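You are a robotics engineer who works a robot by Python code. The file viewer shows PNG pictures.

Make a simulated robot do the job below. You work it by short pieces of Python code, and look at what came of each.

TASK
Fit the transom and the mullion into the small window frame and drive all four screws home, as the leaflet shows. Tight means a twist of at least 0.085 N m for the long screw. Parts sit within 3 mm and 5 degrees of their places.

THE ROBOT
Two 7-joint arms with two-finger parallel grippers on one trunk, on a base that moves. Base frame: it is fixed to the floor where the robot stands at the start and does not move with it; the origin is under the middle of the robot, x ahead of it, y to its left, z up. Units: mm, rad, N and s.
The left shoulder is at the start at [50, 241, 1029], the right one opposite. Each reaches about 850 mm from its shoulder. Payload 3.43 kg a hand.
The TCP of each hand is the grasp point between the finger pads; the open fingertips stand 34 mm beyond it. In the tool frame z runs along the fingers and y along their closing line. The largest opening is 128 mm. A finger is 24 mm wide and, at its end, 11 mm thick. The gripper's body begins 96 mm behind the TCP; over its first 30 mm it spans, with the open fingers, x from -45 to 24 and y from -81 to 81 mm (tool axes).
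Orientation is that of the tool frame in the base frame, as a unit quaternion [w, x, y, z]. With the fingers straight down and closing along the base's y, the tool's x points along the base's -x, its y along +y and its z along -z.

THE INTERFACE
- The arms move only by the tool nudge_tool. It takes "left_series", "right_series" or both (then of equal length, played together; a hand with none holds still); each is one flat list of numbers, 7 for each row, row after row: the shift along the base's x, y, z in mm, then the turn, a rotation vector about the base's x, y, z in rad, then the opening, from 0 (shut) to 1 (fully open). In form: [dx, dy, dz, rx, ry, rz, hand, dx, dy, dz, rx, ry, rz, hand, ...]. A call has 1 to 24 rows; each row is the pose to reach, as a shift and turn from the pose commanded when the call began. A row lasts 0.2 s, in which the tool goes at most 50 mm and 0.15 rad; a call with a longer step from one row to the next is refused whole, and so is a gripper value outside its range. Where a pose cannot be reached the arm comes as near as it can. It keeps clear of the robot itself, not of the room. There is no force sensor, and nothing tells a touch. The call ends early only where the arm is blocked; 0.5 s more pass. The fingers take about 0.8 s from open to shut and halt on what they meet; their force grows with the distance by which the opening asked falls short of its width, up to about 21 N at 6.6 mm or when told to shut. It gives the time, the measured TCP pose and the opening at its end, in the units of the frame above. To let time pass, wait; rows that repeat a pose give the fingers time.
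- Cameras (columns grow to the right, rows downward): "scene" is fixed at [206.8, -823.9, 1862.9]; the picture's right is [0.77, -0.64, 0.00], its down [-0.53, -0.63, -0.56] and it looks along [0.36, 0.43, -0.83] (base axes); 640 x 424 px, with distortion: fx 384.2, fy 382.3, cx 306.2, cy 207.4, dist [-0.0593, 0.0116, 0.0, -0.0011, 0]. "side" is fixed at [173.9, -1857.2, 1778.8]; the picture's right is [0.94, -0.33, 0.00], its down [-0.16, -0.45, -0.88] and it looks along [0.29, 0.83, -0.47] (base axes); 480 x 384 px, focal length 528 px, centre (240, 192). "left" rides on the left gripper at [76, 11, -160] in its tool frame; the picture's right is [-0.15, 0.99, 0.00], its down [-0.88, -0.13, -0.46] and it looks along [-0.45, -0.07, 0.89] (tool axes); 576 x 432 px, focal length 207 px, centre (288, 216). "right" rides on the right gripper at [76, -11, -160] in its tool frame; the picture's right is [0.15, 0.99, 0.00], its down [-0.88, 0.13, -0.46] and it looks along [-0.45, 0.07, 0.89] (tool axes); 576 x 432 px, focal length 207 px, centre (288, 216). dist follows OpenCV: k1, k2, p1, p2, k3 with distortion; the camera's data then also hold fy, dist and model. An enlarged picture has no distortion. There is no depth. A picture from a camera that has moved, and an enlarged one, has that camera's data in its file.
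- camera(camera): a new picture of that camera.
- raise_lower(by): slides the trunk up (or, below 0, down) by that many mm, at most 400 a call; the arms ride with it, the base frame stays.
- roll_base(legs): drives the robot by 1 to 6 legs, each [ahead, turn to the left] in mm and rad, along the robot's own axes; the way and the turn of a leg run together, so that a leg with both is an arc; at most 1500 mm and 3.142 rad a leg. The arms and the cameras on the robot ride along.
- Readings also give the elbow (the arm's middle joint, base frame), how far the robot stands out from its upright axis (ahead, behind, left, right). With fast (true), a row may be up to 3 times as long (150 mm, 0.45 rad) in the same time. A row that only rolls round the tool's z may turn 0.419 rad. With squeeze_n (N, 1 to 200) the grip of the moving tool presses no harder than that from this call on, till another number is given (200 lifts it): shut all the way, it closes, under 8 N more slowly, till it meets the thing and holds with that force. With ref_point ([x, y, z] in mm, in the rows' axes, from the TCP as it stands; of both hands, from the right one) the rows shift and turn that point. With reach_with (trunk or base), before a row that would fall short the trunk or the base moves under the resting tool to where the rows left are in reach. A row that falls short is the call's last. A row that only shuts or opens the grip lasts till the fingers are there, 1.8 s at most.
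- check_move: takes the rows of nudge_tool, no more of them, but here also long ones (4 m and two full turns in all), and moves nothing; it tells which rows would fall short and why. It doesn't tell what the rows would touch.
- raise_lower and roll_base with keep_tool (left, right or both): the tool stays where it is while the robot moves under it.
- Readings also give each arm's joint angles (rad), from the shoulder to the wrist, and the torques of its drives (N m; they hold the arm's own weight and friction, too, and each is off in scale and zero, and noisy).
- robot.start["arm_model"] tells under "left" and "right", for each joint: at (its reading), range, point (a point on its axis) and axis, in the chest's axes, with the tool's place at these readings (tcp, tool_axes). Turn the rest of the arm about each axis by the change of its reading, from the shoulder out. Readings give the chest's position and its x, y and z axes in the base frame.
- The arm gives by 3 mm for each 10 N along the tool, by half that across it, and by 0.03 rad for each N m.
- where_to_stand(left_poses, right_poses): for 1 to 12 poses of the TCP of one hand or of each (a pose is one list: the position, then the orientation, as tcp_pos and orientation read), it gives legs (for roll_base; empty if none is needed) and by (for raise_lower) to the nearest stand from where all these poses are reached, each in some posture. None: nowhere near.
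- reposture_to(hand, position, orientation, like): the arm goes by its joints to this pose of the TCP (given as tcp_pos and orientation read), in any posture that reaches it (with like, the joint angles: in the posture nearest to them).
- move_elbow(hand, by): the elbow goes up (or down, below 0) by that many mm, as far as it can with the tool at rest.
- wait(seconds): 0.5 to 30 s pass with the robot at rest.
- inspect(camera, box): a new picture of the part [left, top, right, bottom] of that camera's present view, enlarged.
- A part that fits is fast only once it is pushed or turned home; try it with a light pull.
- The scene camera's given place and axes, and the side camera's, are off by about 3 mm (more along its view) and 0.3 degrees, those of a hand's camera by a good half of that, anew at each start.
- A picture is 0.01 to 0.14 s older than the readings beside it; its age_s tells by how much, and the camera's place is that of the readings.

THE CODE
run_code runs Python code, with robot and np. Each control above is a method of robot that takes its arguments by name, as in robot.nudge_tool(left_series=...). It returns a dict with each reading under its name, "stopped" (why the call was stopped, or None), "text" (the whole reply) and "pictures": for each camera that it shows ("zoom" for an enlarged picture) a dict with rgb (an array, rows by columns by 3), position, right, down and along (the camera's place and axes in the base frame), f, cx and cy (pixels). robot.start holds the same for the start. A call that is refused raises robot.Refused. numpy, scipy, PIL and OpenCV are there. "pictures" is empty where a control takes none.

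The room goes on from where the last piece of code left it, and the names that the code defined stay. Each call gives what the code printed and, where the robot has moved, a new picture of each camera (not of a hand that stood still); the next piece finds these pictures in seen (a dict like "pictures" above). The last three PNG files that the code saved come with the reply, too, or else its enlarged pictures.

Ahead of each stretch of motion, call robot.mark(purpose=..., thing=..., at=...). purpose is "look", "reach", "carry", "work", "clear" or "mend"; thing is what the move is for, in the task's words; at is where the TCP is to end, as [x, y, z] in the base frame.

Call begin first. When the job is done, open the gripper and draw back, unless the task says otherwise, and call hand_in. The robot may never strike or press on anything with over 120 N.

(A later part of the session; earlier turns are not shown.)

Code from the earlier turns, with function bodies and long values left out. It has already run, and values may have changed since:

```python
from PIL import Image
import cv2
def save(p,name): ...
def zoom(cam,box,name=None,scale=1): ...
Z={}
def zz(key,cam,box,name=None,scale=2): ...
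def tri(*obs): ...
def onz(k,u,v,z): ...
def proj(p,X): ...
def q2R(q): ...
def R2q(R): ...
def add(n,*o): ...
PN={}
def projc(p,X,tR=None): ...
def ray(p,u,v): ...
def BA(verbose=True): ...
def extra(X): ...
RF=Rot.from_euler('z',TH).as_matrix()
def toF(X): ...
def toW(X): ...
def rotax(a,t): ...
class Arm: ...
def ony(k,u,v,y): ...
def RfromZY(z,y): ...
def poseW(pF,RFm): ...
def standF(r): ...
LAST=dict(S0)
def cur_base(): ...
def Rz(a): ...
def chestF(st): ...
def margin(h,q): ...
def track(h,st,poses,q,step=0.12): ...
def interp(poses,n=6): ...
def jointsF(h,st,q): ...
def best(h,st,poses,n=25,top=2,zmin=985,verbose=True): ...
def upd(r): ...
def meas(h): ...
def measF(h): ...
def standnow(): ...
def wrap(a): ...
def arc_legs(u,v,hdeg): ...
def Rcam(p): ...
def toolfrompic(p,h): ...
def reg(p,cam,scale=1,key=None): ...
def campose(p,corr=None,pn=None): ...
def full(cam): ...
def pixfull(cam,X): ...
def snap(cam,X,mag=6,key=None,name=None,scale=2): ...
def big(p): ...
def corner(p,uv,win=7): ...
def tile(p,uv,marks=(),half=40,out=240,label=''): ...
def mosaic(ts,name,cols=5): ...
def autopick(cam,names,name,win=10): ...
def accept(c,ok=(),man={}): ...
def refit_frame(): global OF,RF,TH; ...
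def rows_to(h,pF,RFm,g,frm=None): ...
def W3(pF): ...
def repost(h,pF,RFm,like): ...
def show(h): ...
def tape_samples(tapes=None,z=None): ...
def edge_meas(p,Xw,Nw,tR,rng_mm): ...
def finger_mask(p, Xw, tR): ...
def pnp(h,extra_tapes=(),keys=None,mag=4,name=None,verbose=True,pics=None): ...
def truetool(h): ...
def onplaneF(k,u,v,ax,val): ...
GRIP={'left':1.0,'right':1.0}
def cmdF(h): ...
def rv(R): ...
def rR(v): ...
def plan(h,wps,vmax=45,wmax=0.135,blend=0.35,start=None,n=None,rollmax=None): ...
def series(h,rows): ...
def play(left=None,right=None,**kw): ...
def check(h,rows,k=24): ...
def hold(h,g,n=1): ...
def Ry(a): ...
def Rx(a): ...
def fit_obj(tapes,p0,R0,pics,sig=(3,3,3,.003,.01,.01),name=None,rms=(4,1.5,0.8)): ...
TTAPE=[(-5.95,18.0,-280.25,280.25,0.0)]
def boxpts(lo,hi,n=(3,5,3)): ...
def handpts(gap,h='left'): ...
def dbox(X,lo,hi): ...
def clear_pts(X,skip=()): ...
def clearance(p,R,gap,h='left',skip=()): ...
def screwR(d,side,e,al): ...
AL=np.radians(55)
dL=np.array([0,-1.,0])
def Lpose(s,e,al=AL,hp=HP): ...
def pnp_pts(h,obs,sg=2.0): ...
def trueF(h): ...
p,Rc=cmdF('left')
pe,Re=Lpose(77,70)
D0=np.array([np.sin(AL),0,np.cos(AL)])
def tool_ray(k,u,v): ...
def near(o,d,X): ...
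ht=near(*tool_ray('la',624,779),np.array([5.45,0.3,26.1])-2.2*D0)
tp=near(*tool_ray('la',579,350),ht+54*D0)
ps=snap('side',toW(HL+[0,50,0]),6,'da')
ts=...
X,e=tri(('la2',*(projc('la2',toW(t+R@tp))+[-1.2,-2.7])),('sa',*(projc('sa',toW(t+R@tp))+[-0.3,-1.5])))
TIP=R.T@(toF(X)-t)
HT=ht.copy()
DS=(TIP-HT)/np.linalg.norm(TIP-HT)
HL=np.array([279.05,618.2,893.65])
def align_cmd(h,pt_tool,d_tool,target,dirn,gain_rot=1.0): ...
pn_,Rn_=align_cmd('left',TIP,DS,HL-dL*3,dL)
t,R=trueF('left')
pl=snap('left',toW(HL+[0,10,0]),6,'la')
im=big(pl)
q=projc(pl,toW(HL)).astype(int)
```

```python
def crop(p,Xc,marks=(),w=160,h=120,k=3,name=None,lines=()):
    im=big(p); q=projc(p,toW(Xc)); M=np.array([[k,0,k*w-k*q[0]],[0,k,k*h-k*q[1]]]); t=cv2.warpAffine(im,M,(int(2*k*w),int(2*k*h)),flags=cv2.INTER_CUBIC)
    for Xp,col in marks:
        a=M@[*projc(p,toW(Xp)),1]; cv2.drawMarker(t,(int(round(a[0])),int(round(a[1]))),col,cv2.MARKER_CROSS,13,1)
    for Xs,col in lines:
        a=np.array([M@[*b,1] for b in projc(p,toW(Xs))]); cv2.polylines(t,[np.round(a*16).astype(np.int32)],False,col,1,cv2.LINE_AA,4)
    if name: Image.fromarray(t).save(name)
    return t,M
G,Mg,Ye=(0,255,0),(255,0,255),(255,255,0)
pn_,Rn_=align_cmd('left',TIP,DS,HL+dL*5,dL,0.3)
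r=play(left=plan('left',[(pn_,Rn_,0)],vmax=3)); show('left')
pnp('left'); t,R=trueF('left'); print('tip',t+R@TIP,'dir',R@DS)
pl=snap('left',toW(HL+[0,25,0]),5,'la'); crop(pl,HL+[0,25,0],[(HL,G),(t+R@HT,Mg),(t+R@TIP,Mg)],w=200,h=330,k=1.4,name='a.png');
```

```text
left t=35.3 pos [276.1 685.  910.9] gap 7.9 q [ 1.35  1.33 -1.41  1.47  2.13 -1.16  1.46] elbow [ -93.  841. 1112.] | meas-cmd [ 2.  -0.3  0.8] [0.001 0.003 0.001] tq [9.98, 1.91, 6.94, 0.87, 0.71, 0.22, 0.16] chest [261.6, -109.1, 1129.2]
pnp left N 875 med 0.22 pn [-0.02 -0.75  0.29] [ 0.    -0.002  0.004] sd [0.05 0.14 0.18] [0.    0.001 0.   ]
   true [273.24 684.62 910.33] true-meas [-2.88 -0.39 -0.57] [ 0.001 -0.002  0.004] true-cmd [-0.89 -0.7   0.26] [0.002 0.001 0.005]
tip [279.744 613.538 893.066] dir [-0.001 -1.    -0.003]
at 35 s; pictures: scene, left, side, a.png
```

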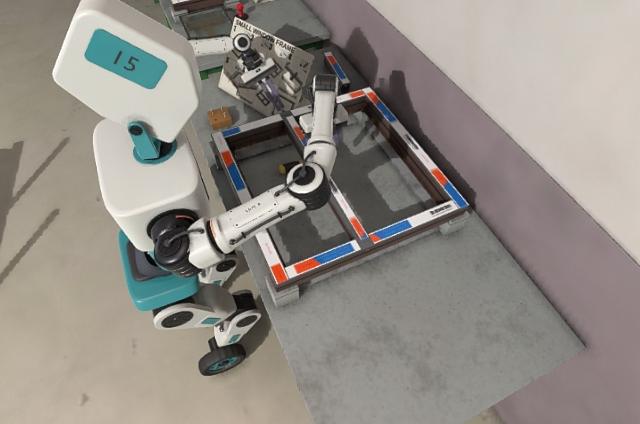

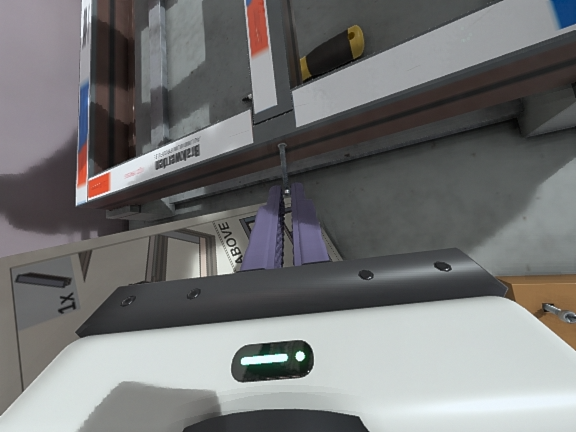

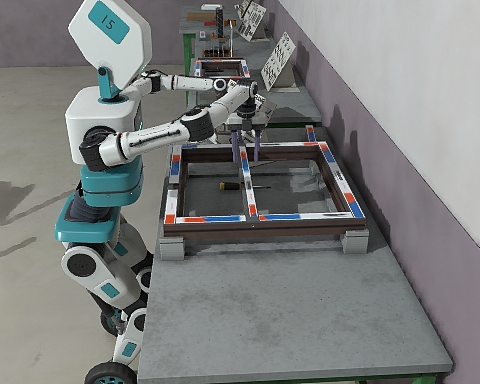

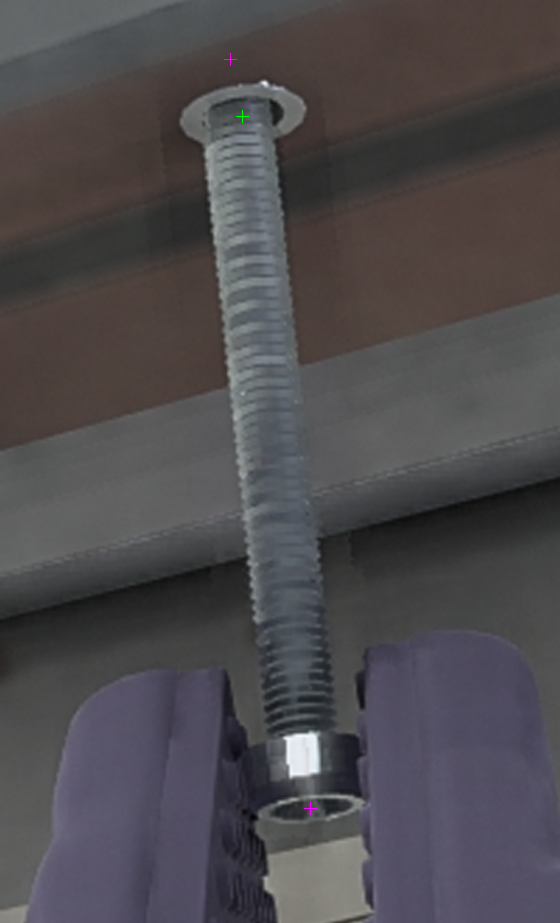

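```python
pn_,Rn_=align_cmd('left',HT,DS,HL-dL*13.5,dL,0.0)
p,Rc=cmdF('left'); pn_[[0,2]]=p[[0,2]]+0.6*(pn_-p)[[0,2]]; print(pn_-p)
r=play(left=plan('left',[(pn_,Rn_,0)],vmax=5)); show('left')
pnp('left'); t,R=trueF('left'); print('head',t+R@HT,'dir',R@DS)
pl=snap('left',toW(HL+[0,10,0]),6,'la'); crop(pl,HL+[0,8,0],[(HL,G),(t+R@HT,Mg)],w=220,h=200,k=2,name='a.png');
```

```text
[ -0.437 -35.442   0.243]
left t=37.2 pos [273.9 649.5 910.8] gap 7.9 q [ 1.35  1.32 -1.41  1.57  2.08 -1.1   1.57] elbow [ -91.  835. 1111.] | meas-cmd [ 0.2 -0.3  0.5] [-0.     0.004  0.   ] tq [9.84, 2.27, 6.98, 0.62, 0.82, 0.28, 0.09] chest [261.5, -109.1, 1129.2]
pnp left N 606 med 0.06 pn [-0.14 -2.17  0.91] [-0.001  0.001  0.002] sd [0.07 0.11 0.24] [0.002 0.001 0.001]
   true [272.87 648.94 910.77] true-meas [-0.99 -0.6  -0.03] [ 0.004 -0.001  0.003] true-cmd [-0.82 -0.94  0.45] [0.004 0.003 0.003]
head [279.338 631.48  893.632] dir [-0.003 -1.    -0.005]
at 37 s; pictures: scene, left, side, a.png
```

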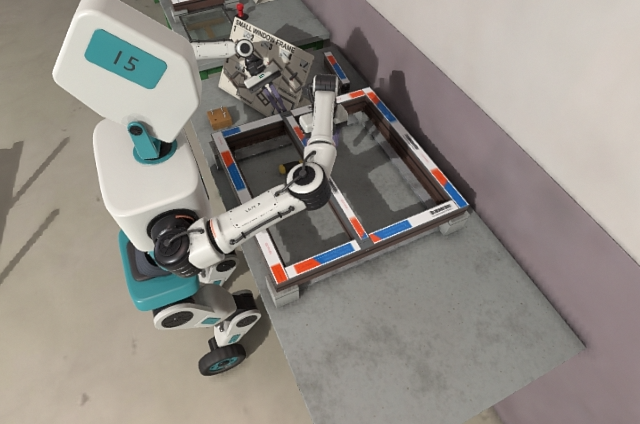

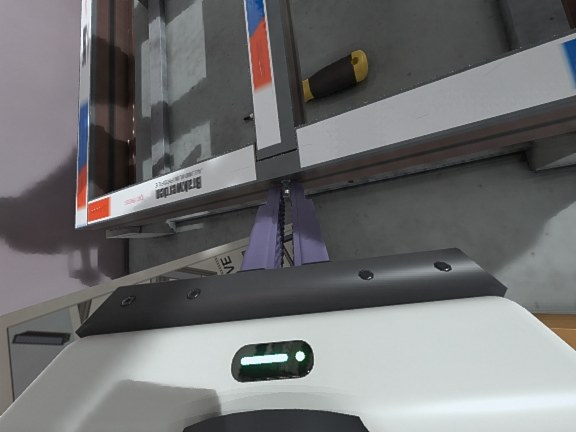

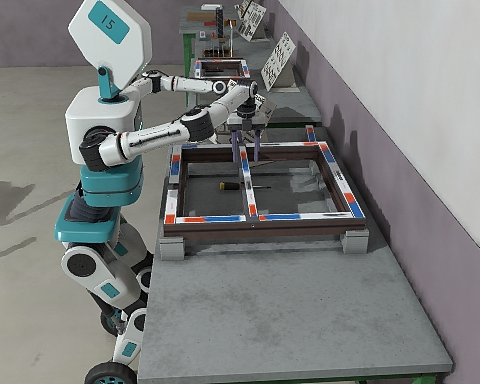

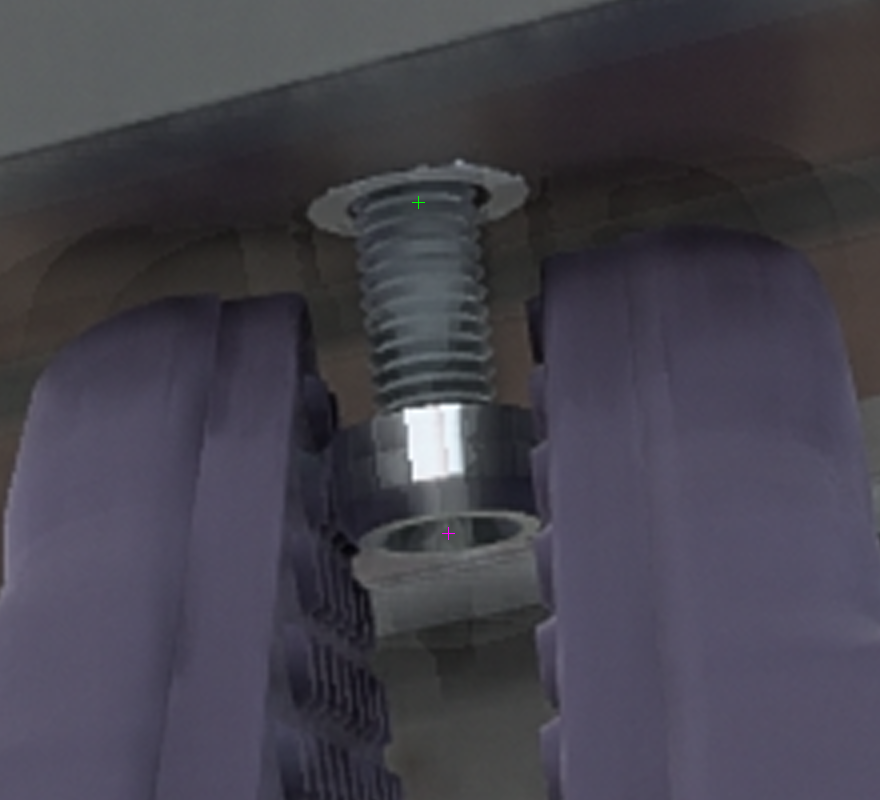

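```python
COR=np.array([12,0,34.]); HT2=COR-5.5*D0
OFFL=np.array([-0.85,-0.85,0.45]); OFFR_=np.array([0.003,0.003,0.003])
def Lcmd(s,e,hp=None,off=None):
    hp=HT2 if hp is None else hp
    R=screwR(dL,[1,0,0],np.radians(e),AL); p=HL-dL*s-R@hp
    return p-(OFFL if off is None else off),rR(-OFFR_)@R
def arc(fn,s0,s1,e0,e1,g,step=7.5):
    n=int(np.ceil(abs(e1-e0)/step+1.0)); out=[]; T=1.0; ta=1.0; v=T/(n-ta)
    for i in range(1,n+1):
        f=v*i*i/(2*ta) if i<ta else (T-v*(n-i)**2/(2*ta) if i>n-ta else v*(i-ta/2))
        out.append((*fn(s0+(s1-s0)*f,e0+(e1-e0)*f),g))
    return out
robot.mark(purpose='work',thing='screw',at=W3(Lcmd(13.3,95)[0]))
p,Rc=cmdF('left')
r=play(left=[(p,Rc,0.12)]+arc(Lcmd,8,13.3,70,95,0.12)); show('left')
pnp('left'); t,R=trueF('left'); print('grip point',t+R@HT2,'dir',R@D0)
pl=snap('left',toW(HL+[0,10,0]),6,'la'); crop(pl,HL+[0,8,0],[(HL,G),(t+R@HT2,Mg),(HL-dL*13.3,Ye)],w=220,h=200,k=2,name='a.png');
```

```text
left t=39.4 pos [281. 655. 914.] gap 15.1 q [ 1.44  1.   -1.43  1.09  2.12 -1.6   1.68] elbow [  -5.  791. 1107.] | meas-cmd [-0.8 -1.2 -0.1] [-0.001  0.004  0.005] tq [13.91, 1.42, 5.47, 1.02, 0.76, -0.09, 0.17] chest [261.6, -109.2, 1129.2]
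pnp left N 523 med 0.18 pn [-0.85 -1.6   0.94] [0.002 0.001 0.   ] sd [0.04 0.07 0.19] [0.001 0.001 0.   ]
   true [280.84 655.23 915.19] true-meas [-0.12  0.21  1.19] [ 0.002  0.001 -0.001] true-cmd [-0.89 -0.95  1.1 ] [0.001 0.005 0.003]
grip point [278.975 631.353 894.362] dir [ 0.    -1.     0.002]
at 39 s; pictures: scene, left, side, a.png
```

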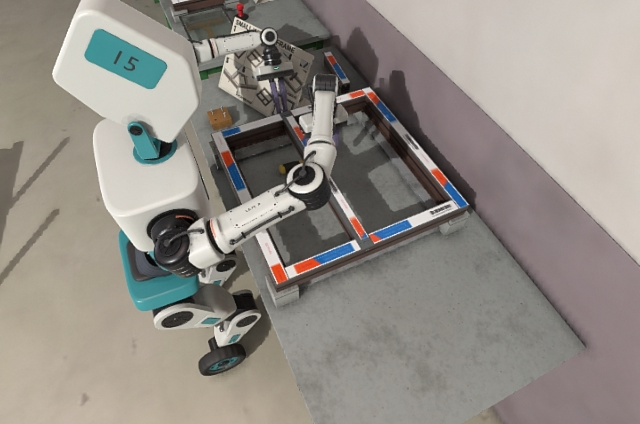

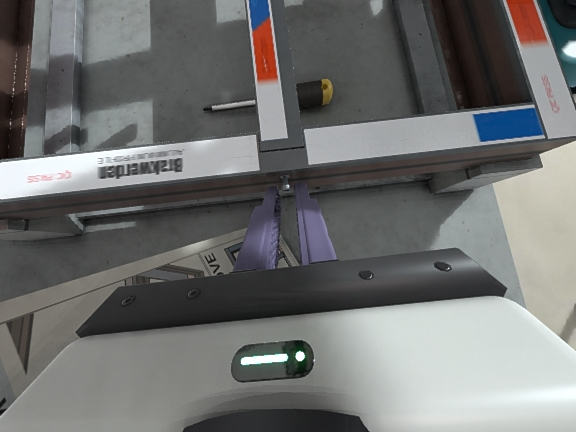

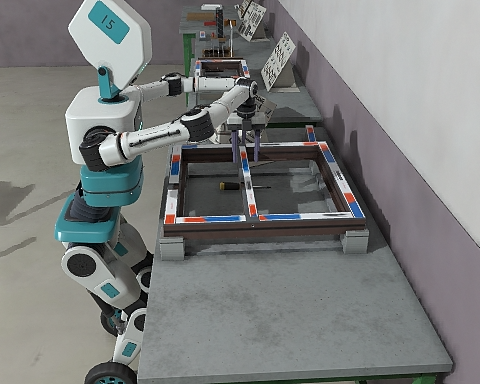

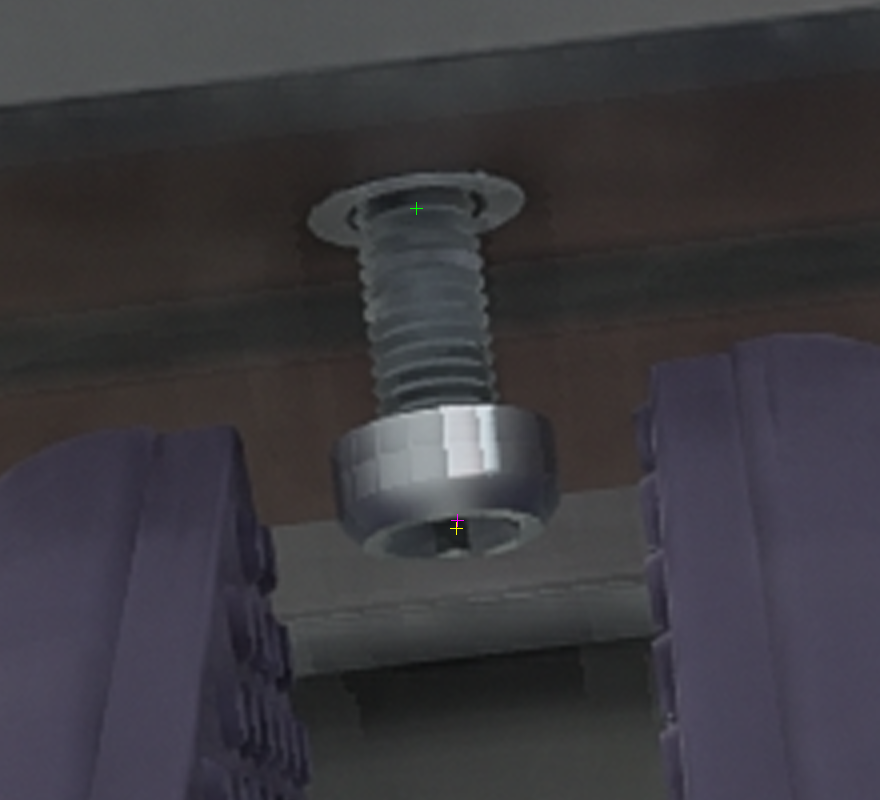

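```python
def head_s(p,M,x,y,H,d):
    uv=np.linalg.solve(M[:,:2],np.array([x,y])-M[:,2]); o,dr=ray(p,*uv); o=toF(o); dr=dr@RF
    A=np.stack([-d,-dr],1); sol=np.linalg.lstsq(A,o-H,rcond=None)[0]; return round(float(sol[0]),2),(H-d*sol[0]-o-dr*sol[1]).round(2)
off95=np.array([-0.89,-0.95,1.1])
p,Rc=Lcmd(13.3,95,off=off95)
r=play(left=[(p,Rc,0.12),(p,Rc,0.0)]+[(*Lcmd(13.3-a,95,off=off95),0.0) for a in(1.2,2.4,3.5)]); show('left')
pnp('left'); t,R=trueF('left'); print('grip point',t+R@HT2,'dir',R@D0)
pl=snap('left',toW(HL+[0,10,0]),6,'la'); _,M=crop(pl,HL+[0,8,0],[(HL,G),(t+R@HT2,Mg),(HL-dL*13.3,Ye)],w=220,h=200,k=2,name='a.png');
```

```text
left t=41.1 pos [281.9 654.8 913.2] gap 8.0 q [ 1.44  1.   -1.43  1.09  2.11 -1.6   1.68] elbow [  -5.  791. 1107.] | meas-cmd [ 0.1  2.  -0.2] [-0.002  0.004  0.003] tq [13.93, -1.82, 5.87, 1.91, 1.51, 0.28, 0.11] chest [261.4, -108.7, 1129.2]
pnp left N 510 med 0.15 pn [-1.1  -1.56 -1.14] [0.003 0.    0.001] sd [0.03 0.07 0.18] [0.001 0.001 0.   ]
   true [280.78 654.76 914.21] true-meas [-1.09 -0.    1.01] [0.006 0.001 0.   ] true-cmd [-0.99  1.97  0.77] [0.005 0.005 0.004]
grip point [278.921 630.961 893.282] dir [ 0.001 -1.    -0.002]
at 41 s; pictures: scene, left, side, a.png
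```

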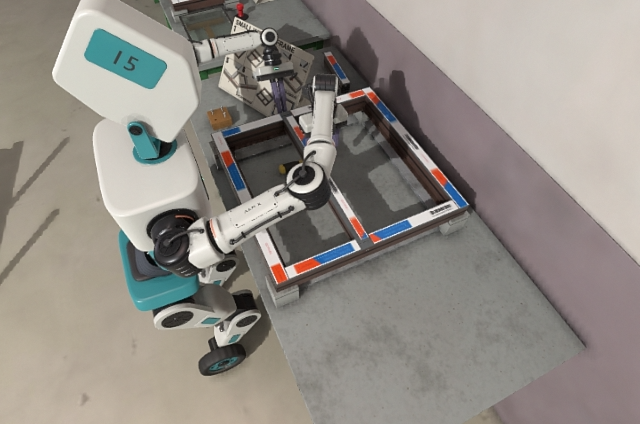

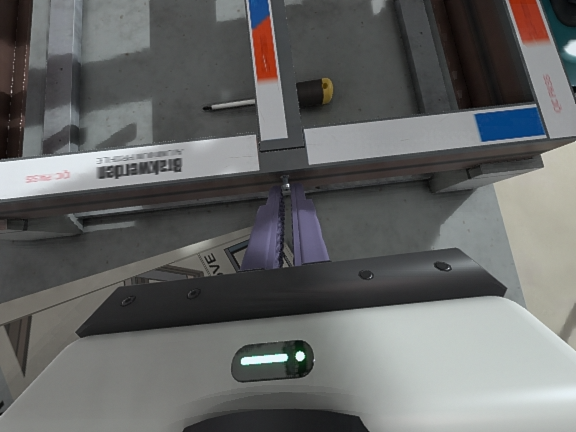

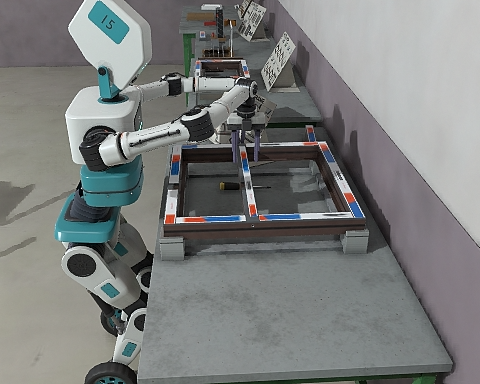

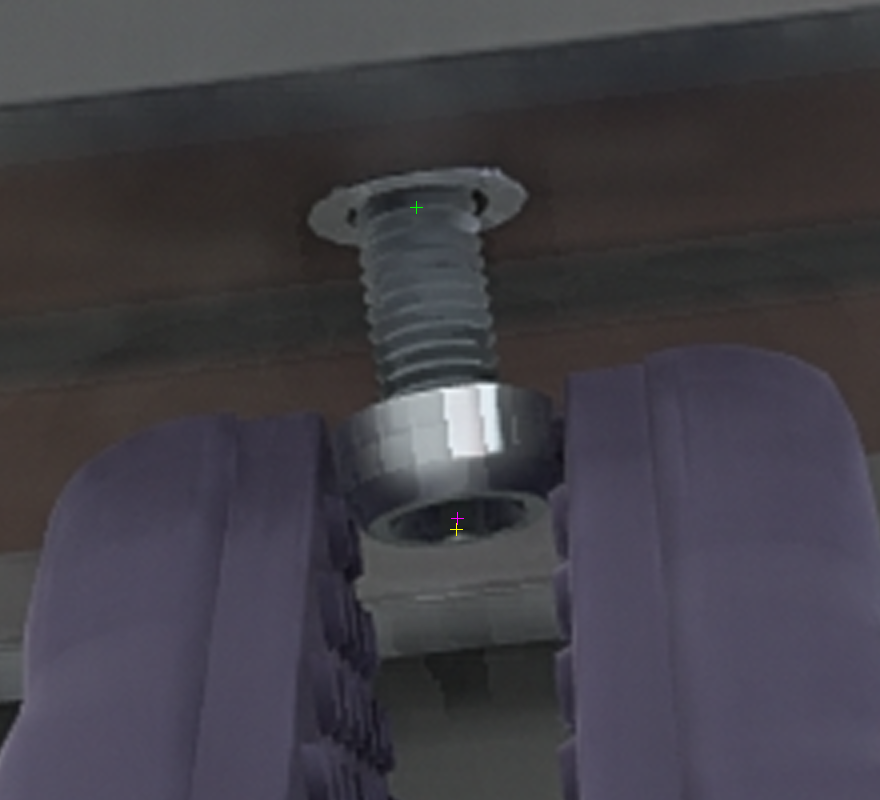

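```python
print(head_s(pl,M,456,519,HL,dL))
def offL(e): return np.array([np.interp(e,[5,70,95],[-0.9,-0.85,-0.89]),np.interp(e,[5,70,95],[-0.9,-0.85,-0.95]),np.interp(e,[5,70,95],[0.2,0.45,0.9])])
LC=lambda s,e: Lcmd(s,e,off=offL(e))
rows=arc(LC,10.3,10.8,95,7,0.0)
print([clearance(p,R,8,skip=('L',))[1] for p,R,g in rows[::3]])
r=play(left=rows); show('left')
pnp('left'); t,R=trueF('left'); print('grip point',t+R@HT2,'dir',R@D0)
pl=snap('left',toW(HL+[0,10,0]),6,'la'); _,M=crop(pl,HL+[0,8,0],[(HL,G),(t+R@HT2,Mg),(HL-dL*13.3,Ye)],w=220,h=200,k=2,name='a.png');
```

```text
(12.89, array([ 0.05, -0.  , -0.  ]))
[(31.2, 'leaf'), (52.9, 'T'), (51.9, 'T'), (52.1, 'T'), (34.9, 'block')]
left t=45.5 pos [259.1 651.7 896. ] gap 8.0 q [-0.23  0.6   0.39  1.8   1.92 -0.84  0.41] elbow [-227.  726.  879.] | meas-cmd [-0.1 -2.   0. ] [ 0.    -0.003 -0.   ] tq [5.52, 7.62, 4.84, 5.38, 0.94, 0.26, 0.04] chest [261.6, -109.9, 1127.7]
pnp: no edges
grip point [277.642 629.48  891.966] dir [-0.003 -1.     0.001]
at 45 s; pictures: scene, left, side, a.png
```

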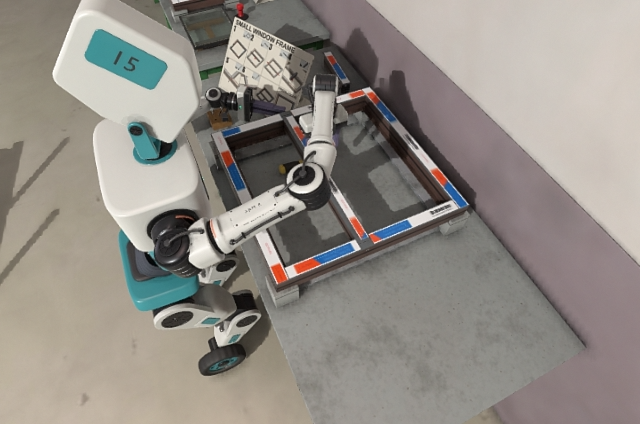

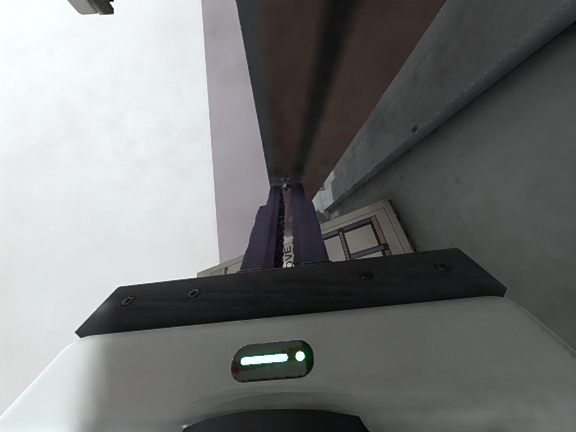

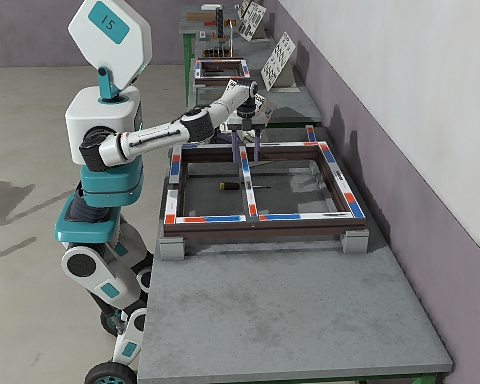

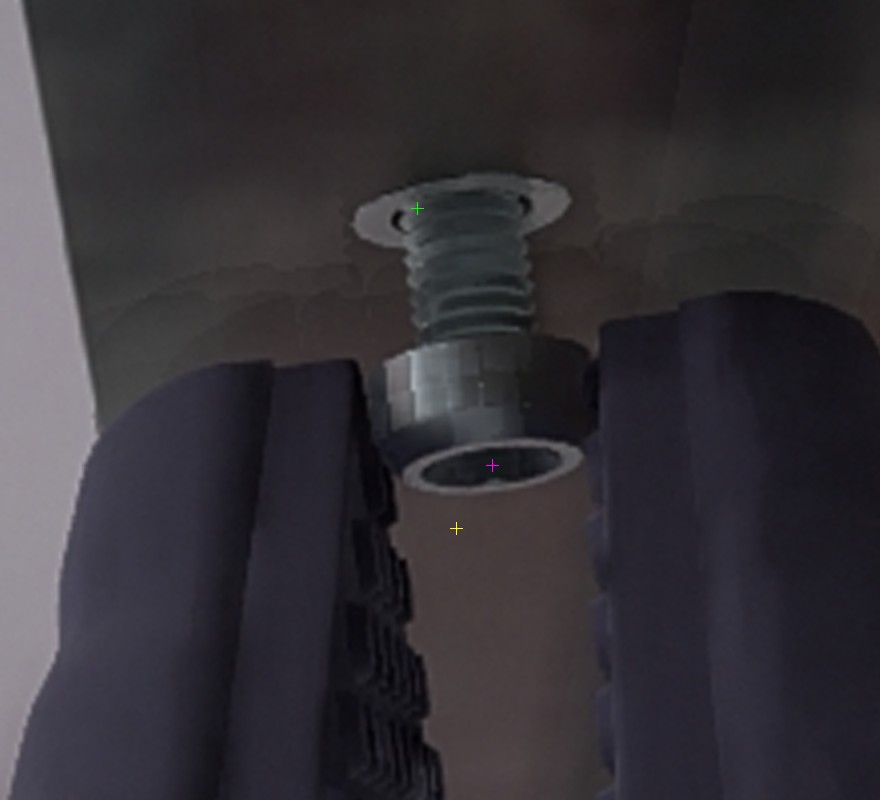

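```python
def standoff(p,M,hole_xy,head_xy,H,d):
    """head-top stand-off from the picture alone: the hole is shifted onto its seen place"""
    a=np.linalg.solve(M[:,:2],np.array(hole_xy,float)-M[:,2]); b=np.linalg.solve(M[:,:2],np.array(head_xy,float)-M[:,2])
    sh=a-projc(p,toW(H)); ss=np.arange(0,60,0.02); q=projc(p,toW(H[None]-ss[:,None]*d))+sh; i=np.argmin(np.linalg.norm(q-b,axis=1)); return round(ss[i],2)
print(standoff(pl,M,(462,210),(493,465),HL,dL))
r=play(left=[(*LC(s,7),0.0) for s in(9.6,8.4,7.3)]); show('left')
pl=snap('left',toW(HL+[0,10,0]),6,'la'); _,M=crop(pl,HL+[0,8,0],[(HL,G)],w=220,h=200,k=2,name='a.png');
```

```text
10.62
left t=46.1 pos [259.  651.5 896.1] gap 8.0 q [-0.24  0.6   0.39  1.81  1.92 -0.83  0.41] elbow [-226.  724.  880.] | meas-cmd [-0.1  1.2  0.1] [ 0.004 -0.003  0.007] tq [4.73, 6.67, 2.52, 7.77, 1.23, -0.56, 0.14] chest [261.7, -109.5, 1127.6]
at 46 s; pictures: scene, side, a.png
```

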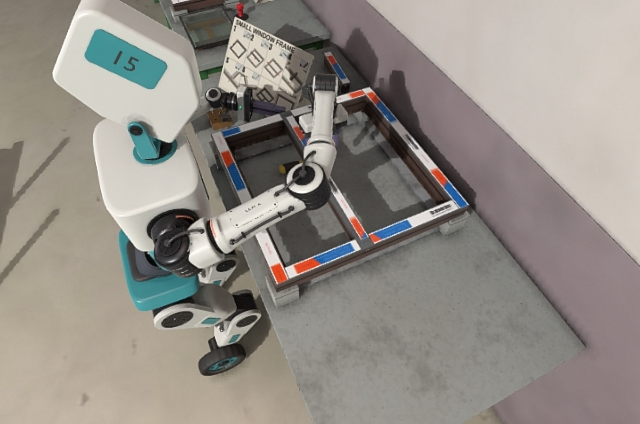

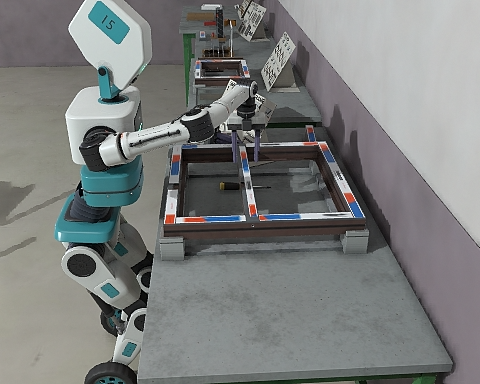

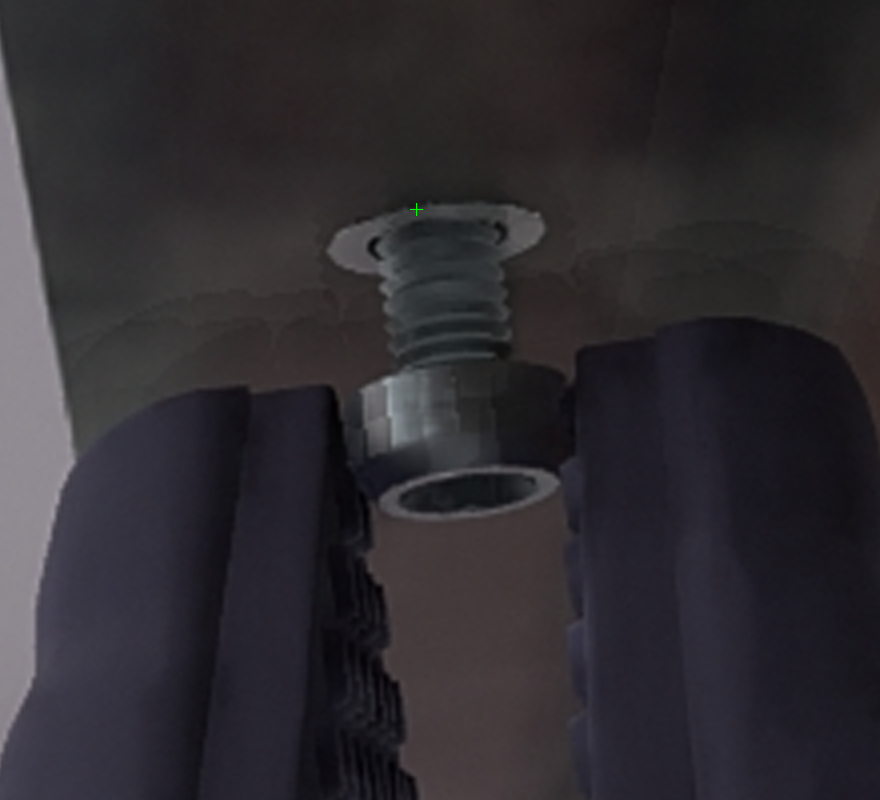

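```python
print(standoff(pl,M,(437,239),(469,492),HL,dL))
def offL(e): return np.array([np.interp(e,[5,70,95],[-0.6,-0.85,-0.89]),np.interp(e,[5,70,95],[-0.9,-0.85,-0.95]),np.interp(e,[5,70,95],[0.2,0.45,0.9])])
rows=[(*LC(10.5,7),0.0),(*LC(10.5,7),0.12)]+arc(LC,10.5,10.5,7,97,0.12)
r=play(left=rows); show('left'); pnp('left'); t,R=trueF('left'); print('grip point',t+R@HT2,'dir',R@D0)
pl=snap('left',toW(HL+[0,10,0]),6,'la'); c1,M1=crop(pl,HL+[0,8,0],[(HL,G)],w=150,h=150,k=2)
rows=[(*LC(10.5,97),0.0)]+arc(LC,9.6,8.9,97,7,0.0)
r=play(left=rows); show('left')
pl2=snap('left',toW(HL+[0,10,0]),6,'lb'); c2,M2=crop(pl2,HL+[0,8,0],[(HL,G)],w=150,h=150,k=2); mosaic([c1,c2],'a.png',2)
```

```text
10.56
left t=49.8 pos [282.2 652.  913.3] gap 15.3 q [ 1.08  0.84 -0.65  1.04  1.66 -1.9   1.77] elbow [  12.  765. 1037.] | meas-cmd [-0.3 -1.5 -0.3] [-0.001 -0.    -0.004] tq [13.38, 3.99, 4.76, 3.75, 0.74, -0.08, 0.16] chest [261.5, -109.8, 1127.9]
pnp left N 530 med 0.19 pn [-1.68 -1.4   0.  ] [0.002 0.001 0.   ] sd [0.05 0.07 0.21] [0.001 0.001 0.   ]
   true [282.2  652.42 914.74] true-meas [-0.02  0.47  1.44] [0.002 0.001 0.001] true-cmd [-0.29 -1.06  1.18] [ 0.001  0.001 -0.002]
grip point [279.561 628.555 893.984] dir [-0.005 -1.     0.002]
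left t=53.6 pos [257.7 650.7 896.5] gap 8.2 q [-0.28  0.7   0.32  1.81  2.05 -0.73  0.35] elbow [-230.  744.  902.] | meas-cmd [-1.2 -1.2  0.5] [0.003 0.004 0.005] tq [4.34, 7.28, 4.13, 6.44, 1.05, -0.28, 0.02] chest [262.6, -107.9, 1130.3]
at 54 s; pictures: scene, side, a.png
```

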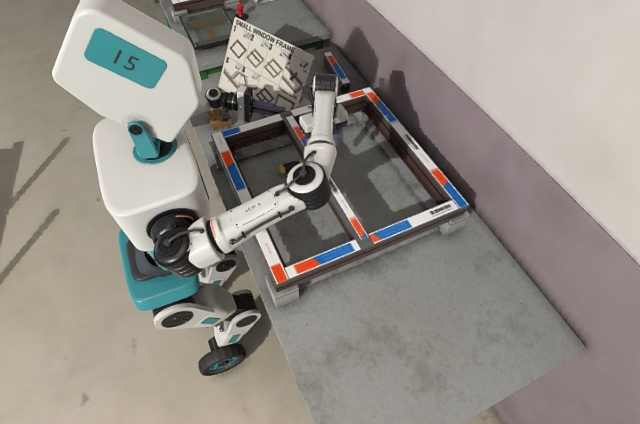

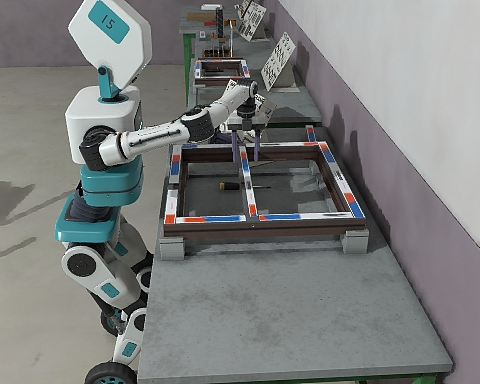

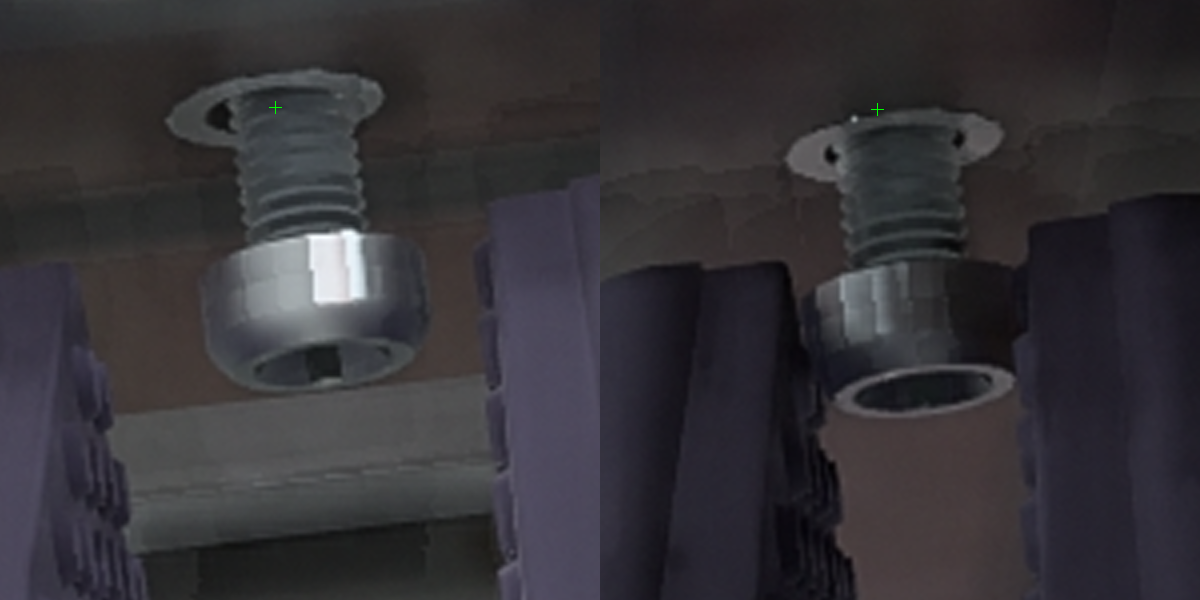

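```python
print(standoff(pl,M1,(275,108),(324,362),HL,dL),standoff(pl2,M2,(295,144),(324,390),HL,dL))
def offL(e): return np.array([np.interp(e,[5,50,100],[-0.5,-0.3,0.0]),np.interp(e,[5,100],[-0.9,-1.05]),np.interp(e,[5,70,100],[0.3,0.6,1.0])])
print([clearance(*LC(10,e),15)[1] for e in(2,101)])
sL=10.25; eL=7
def ratchet(h,fn,s,e_now,e_hi,e_lo,n,ds,op=0.115,step=8.0):
    for i in range(n):
        r=play(**{h:[(*fn(s,e_now),op)]+arc(fn,s,s,e_now,e_hi,op,step)})
        if r.get('stopped'): break
        r=play(**{h:[(*fn(s,e_hi),0.0)]+arc(fn,s,s-ds-0.2,e_hi,e_lo,0.0,step)}); s-=ds; e_now=e_lo
        print('  t',LAST['t'],'gap',LAST[h+'_finger_gap'],'q',np.round(LAST[h+'_joint angles'],2),'tq',LAST[h+'_joint torques'])
        if r.get('stopped'): break
    return s,e_now
sL,eL=ratchet('left',LC,sL,eL,101,2,4,0.24); show('left'); print(sL)
pl2=snap('left',toW(HL+[0,10,0]),6,'lb'); c2,M2=crop(pl2,HL+[0,8,0],[(HL,G)],w=150,h=150,k=2,name='a.png')
```

```text
10.62 10.26
[(17.4, 'block'), (15.2, 'leaf')]
  t 60.9 gap 8.0 q [-0.22  0.54  0.39  1.77  1.99 -0.85  0.25] tq [4.85, 6.84, 3.44, 6.66, 1.06, -0.32, 0.05]
  t 68.7 gap 8.3 q [-0.21  0.52  0.4   1.77  1.97 -0.88  0.26] tq [4.84, 6.92, 3.02, 6.94, 1.07, -0.28, 0.1]
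  t 76.3 gap 8.1 q [-0.27  0.66  0.31  1.76  2.16 -0.75  0.16] tq [4.75, 8.85, 4.97, 5.81, 0.9, 0.35, 0.14]
  t 84.4 gap 8.0 q [-0.22  0.56  0.38  1.77  2.01 -0.85  0.24] tq [4.55, 7.81, 3.97, 6.23, 0.96, 0.42, 0.15]
left t=84.4 pos [257.8 650.3 893.5] gap 8.0 q [-0.22  0.56  0.38  1.77  2.01 -0.85  0.24] elbow [-222.  711.  868.] | meas-cmd [-0.8 -1.7 -0.6] [-0.001 -0.002 -0.003] tq [4.55, 7.81, 3.97, 6.23, 0.96, 0.42, 0.15] chest [261.7, -108.5, 1127.7]
9.29
at 84 s; pictures: scene, left, side, a.png
```

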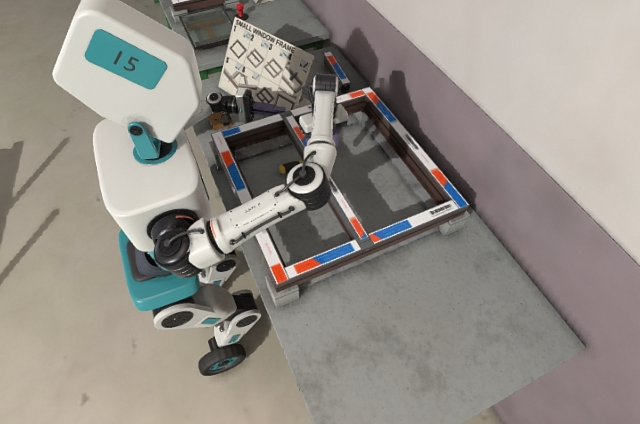

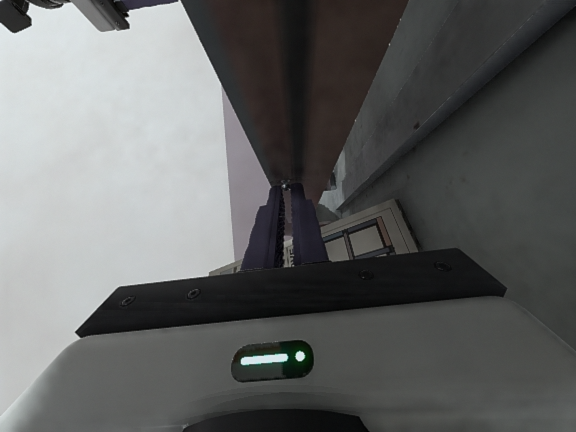

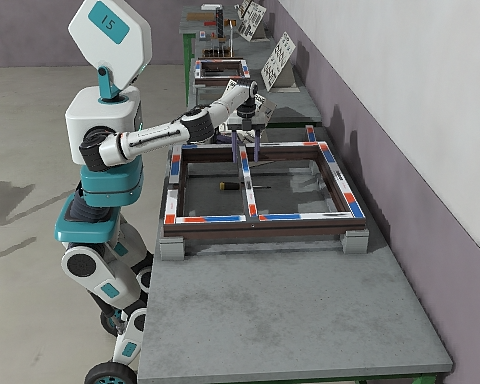

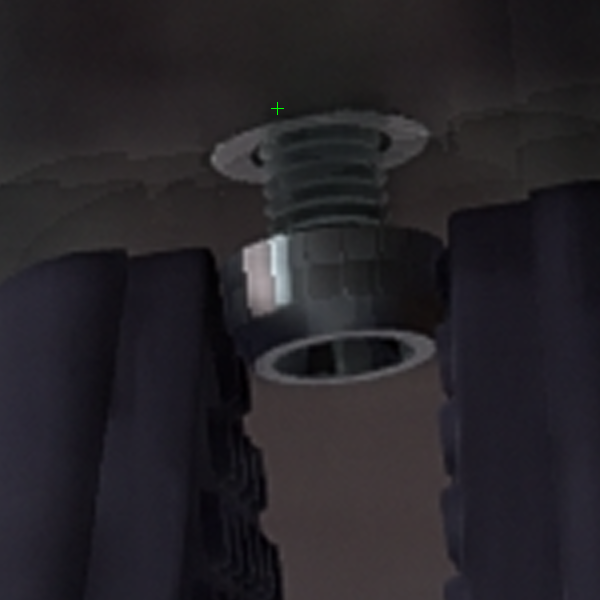

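```python
print(standoff(pl2,M2,(320,146),(346,357),HL,dL), LAST['t'], GRIP)
```

```text
8.8 84.4 {'left': 0.0, 'right': 0.5}
at 84 s; pictures: none, as the robot has not moved
```

```python
LCs=lambda s,e: LC(max(s,6.5),e)
sL=8.8
sL,eL=ratchet('left',LCs,sL,eL,101,2,7,0.365); show('left'); print(sL)
pl2=snap('left',toW(HL+[0,10,0]),6,'lb'); c2,M2=crop(pl2,HL+[0,6,0],[(HL,G)],w=150,h=150,k=2,name='a.png')
```

```text
t 92.4 gap 7.9 q [-0.26  0.64  0.33  1.77  2.12 -0.76  0.18] tq [5.07, 7.5, 4.95, 5.56, 0.96, 0.06, 0.11]
  t 100.7 gap 8.2 q [-0.23  0.54  0.39  1.78  1.99 -0.84  0.25] tq [4.74, 6.64, 3.04, 6.9, 0.96, -0.42, 0.08]
  t 109.1 gap 8.1 q [-0.22  0.53  0.4   1.78  1.97 -0.86  0.26] tq [4.14, 7.74, 3.12, 7.38, 1.14, -0.32, 0.16]
  t 117.4 gap 7.7 q [-0.3   0.71  0.27  1.77  2.25 -0.69  0.09] tq [4.16, 7.81, 4.03, 6.56, 0.79, -0.37, 0.2]
  t 125.4 gap 7.9 q [-0.22  0.52  0.4   1.78  1.97 -0.86  0.25] tq [5.05, 7.42, 3.39, 6.84, 1.14, -0.28, 0.16]
  t 133.2 gap 7.8 q [-0.3   0.72  0.27  1.77  2.25 -0.68  0.1 ] tq [4.4, 8.31, 4.3, 6.06, 0.8, -0.53, 0.12]
  t 141.4 gap 8.2 q [-0.22  0.53  0.4   1.78  1.98 -0.86  0.26] tq [4.82, 7.83, 3.1, 7.02, 0.96, -0.09, 0.18]
left t=141.4 pos [258.4 648.1 894.2] gap 8.2 q [-0.22  0.53  0.4   1.78  1.98 -0.86  0.26] elbow [-224.  703.  865.] | meas-cmd [-0.2 -1.4  0.1] [-0.004 -0.004  0.003] tq [4.82, 7.83, 3.1, 7.02, 0.96, -0.09, 0.18] chest [262.2, -108.5, 1128.3]
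6.244999999999999
at 141 s; pictures: scene, side, a.png
```

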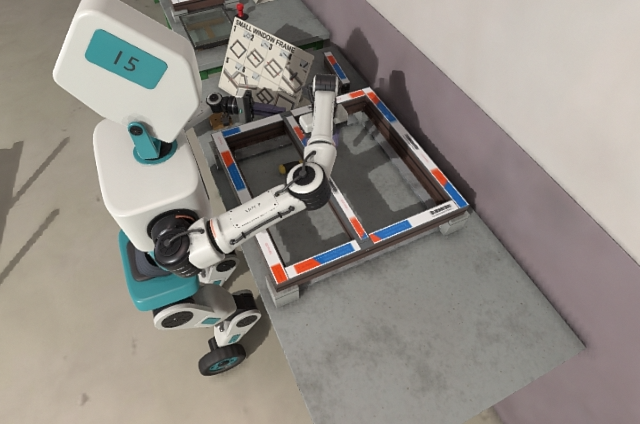

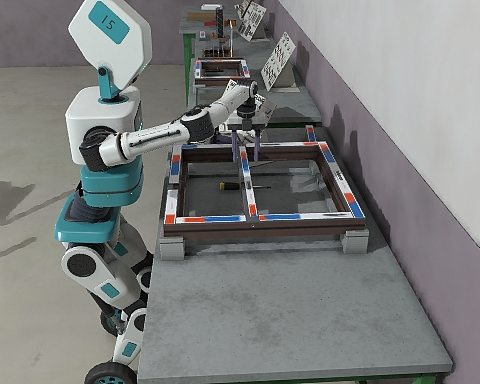

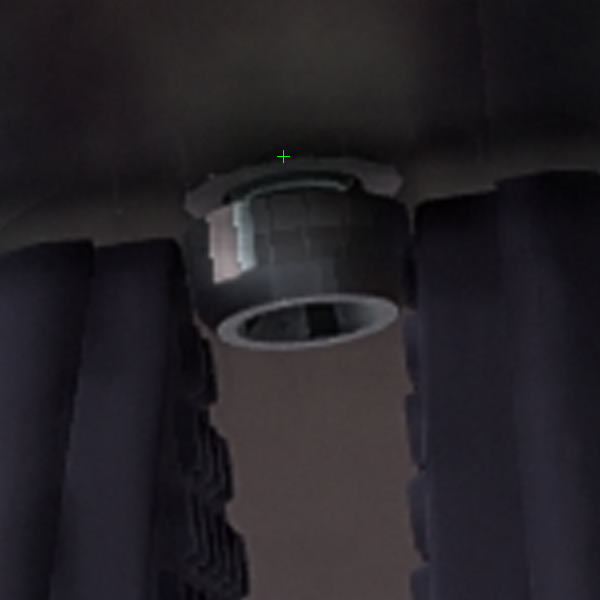

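```python
print(standoff(pl2,M2,(295,191),(307,322),HL,dL))
sL=5.45
LCs=lambda s,e: LC(max(s,6.4),e)
sL,eL=ratchet('left',LCs,sL,eL,101,2,2,0.45)
robot.mark(purpose='clear',thing='screw',at=W3(LC(22,45)[0]))
r=play(left=[(*LCs(sL,2),0.125)]+arc(LC,7,22,2,45,0.16)); show('left')
pnp('left')
pl2=snap('left',toW(HL+[0,10,0]),6,'lb'); c2,M2=crop(pl2,HL+[0,3,0],[(HL,G)],w=150,h=150,k=2,name='a.png')
ps=[snap('scene',toW([279,30,910]),6,'sa'),snap('scene',toW([279,590,910]),6,'sb')]
mosaic([crop(ps[0],[279,20,910],w=150,h=100,k=2)[0],crop(ps[1],[279,598,910],w=150,h=100,k=2)[0]],'b.png',2)
pT,RTr=fit_obj(TTAPE,np.array([278.7,308.0,909.5]),np.eye(3),ps,sig=(3,3,0.01,1e-5,1e-5,.01))
```

```text
5.44
  t 149.8 gap 8.1 q [-0.3   0.72  0.27  1.78  2.24 -0.68  0.12] tq [3.83, 7.15, 3.86, 4.15, 0.5, -0.22, 0.07]
  t 157.6 gap 7.9 q [-0.21  0.52  0.4   1.77  1.97 -0.87  0.26] tq [3.55, 7.68, 3.25, 5.49, 0.51, 0.27, 0.17]
left t=160.1 pos [264.3 664.3 907.3] gap 20.6 q [-0.04  1.18  0.1   1.79  1.82 -0.95  1.31] elbow [-167.  830. 1015.] | meas-cmd [-0.3 -0.7 -0.7] [ 0.002  0.003 -0.   ] tq [6.9, 10.56, 6.2, 2.88, 0.62, 0.5, 0.15] chest [261.1, -109.2, 1129.8]
pnp left N 379 med 0.08 pn [ 0.22 -1.16 -0.22] [-0.     0.001 -0.001] sd [0.17 0.19 0.23] [0.001 0.001 0.001]
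   true [263.7  663.35 907.52] true-meas [-0.59 -0.98  0.22] [0.004 0.    0.001] true-cmd [-0.85 -1.65 -0.47] [0.005 0.003 0.001]
obj [278.49 307.68 909.5 ] [-0. -0. -0.] sd [0.04 0.28 0.01] [0. 0. 0.] [('scene', 88, 0.18), ('scene', 87, 0.12)]
at 160 s; pictures: scene, left, side, a.png, b.png
```

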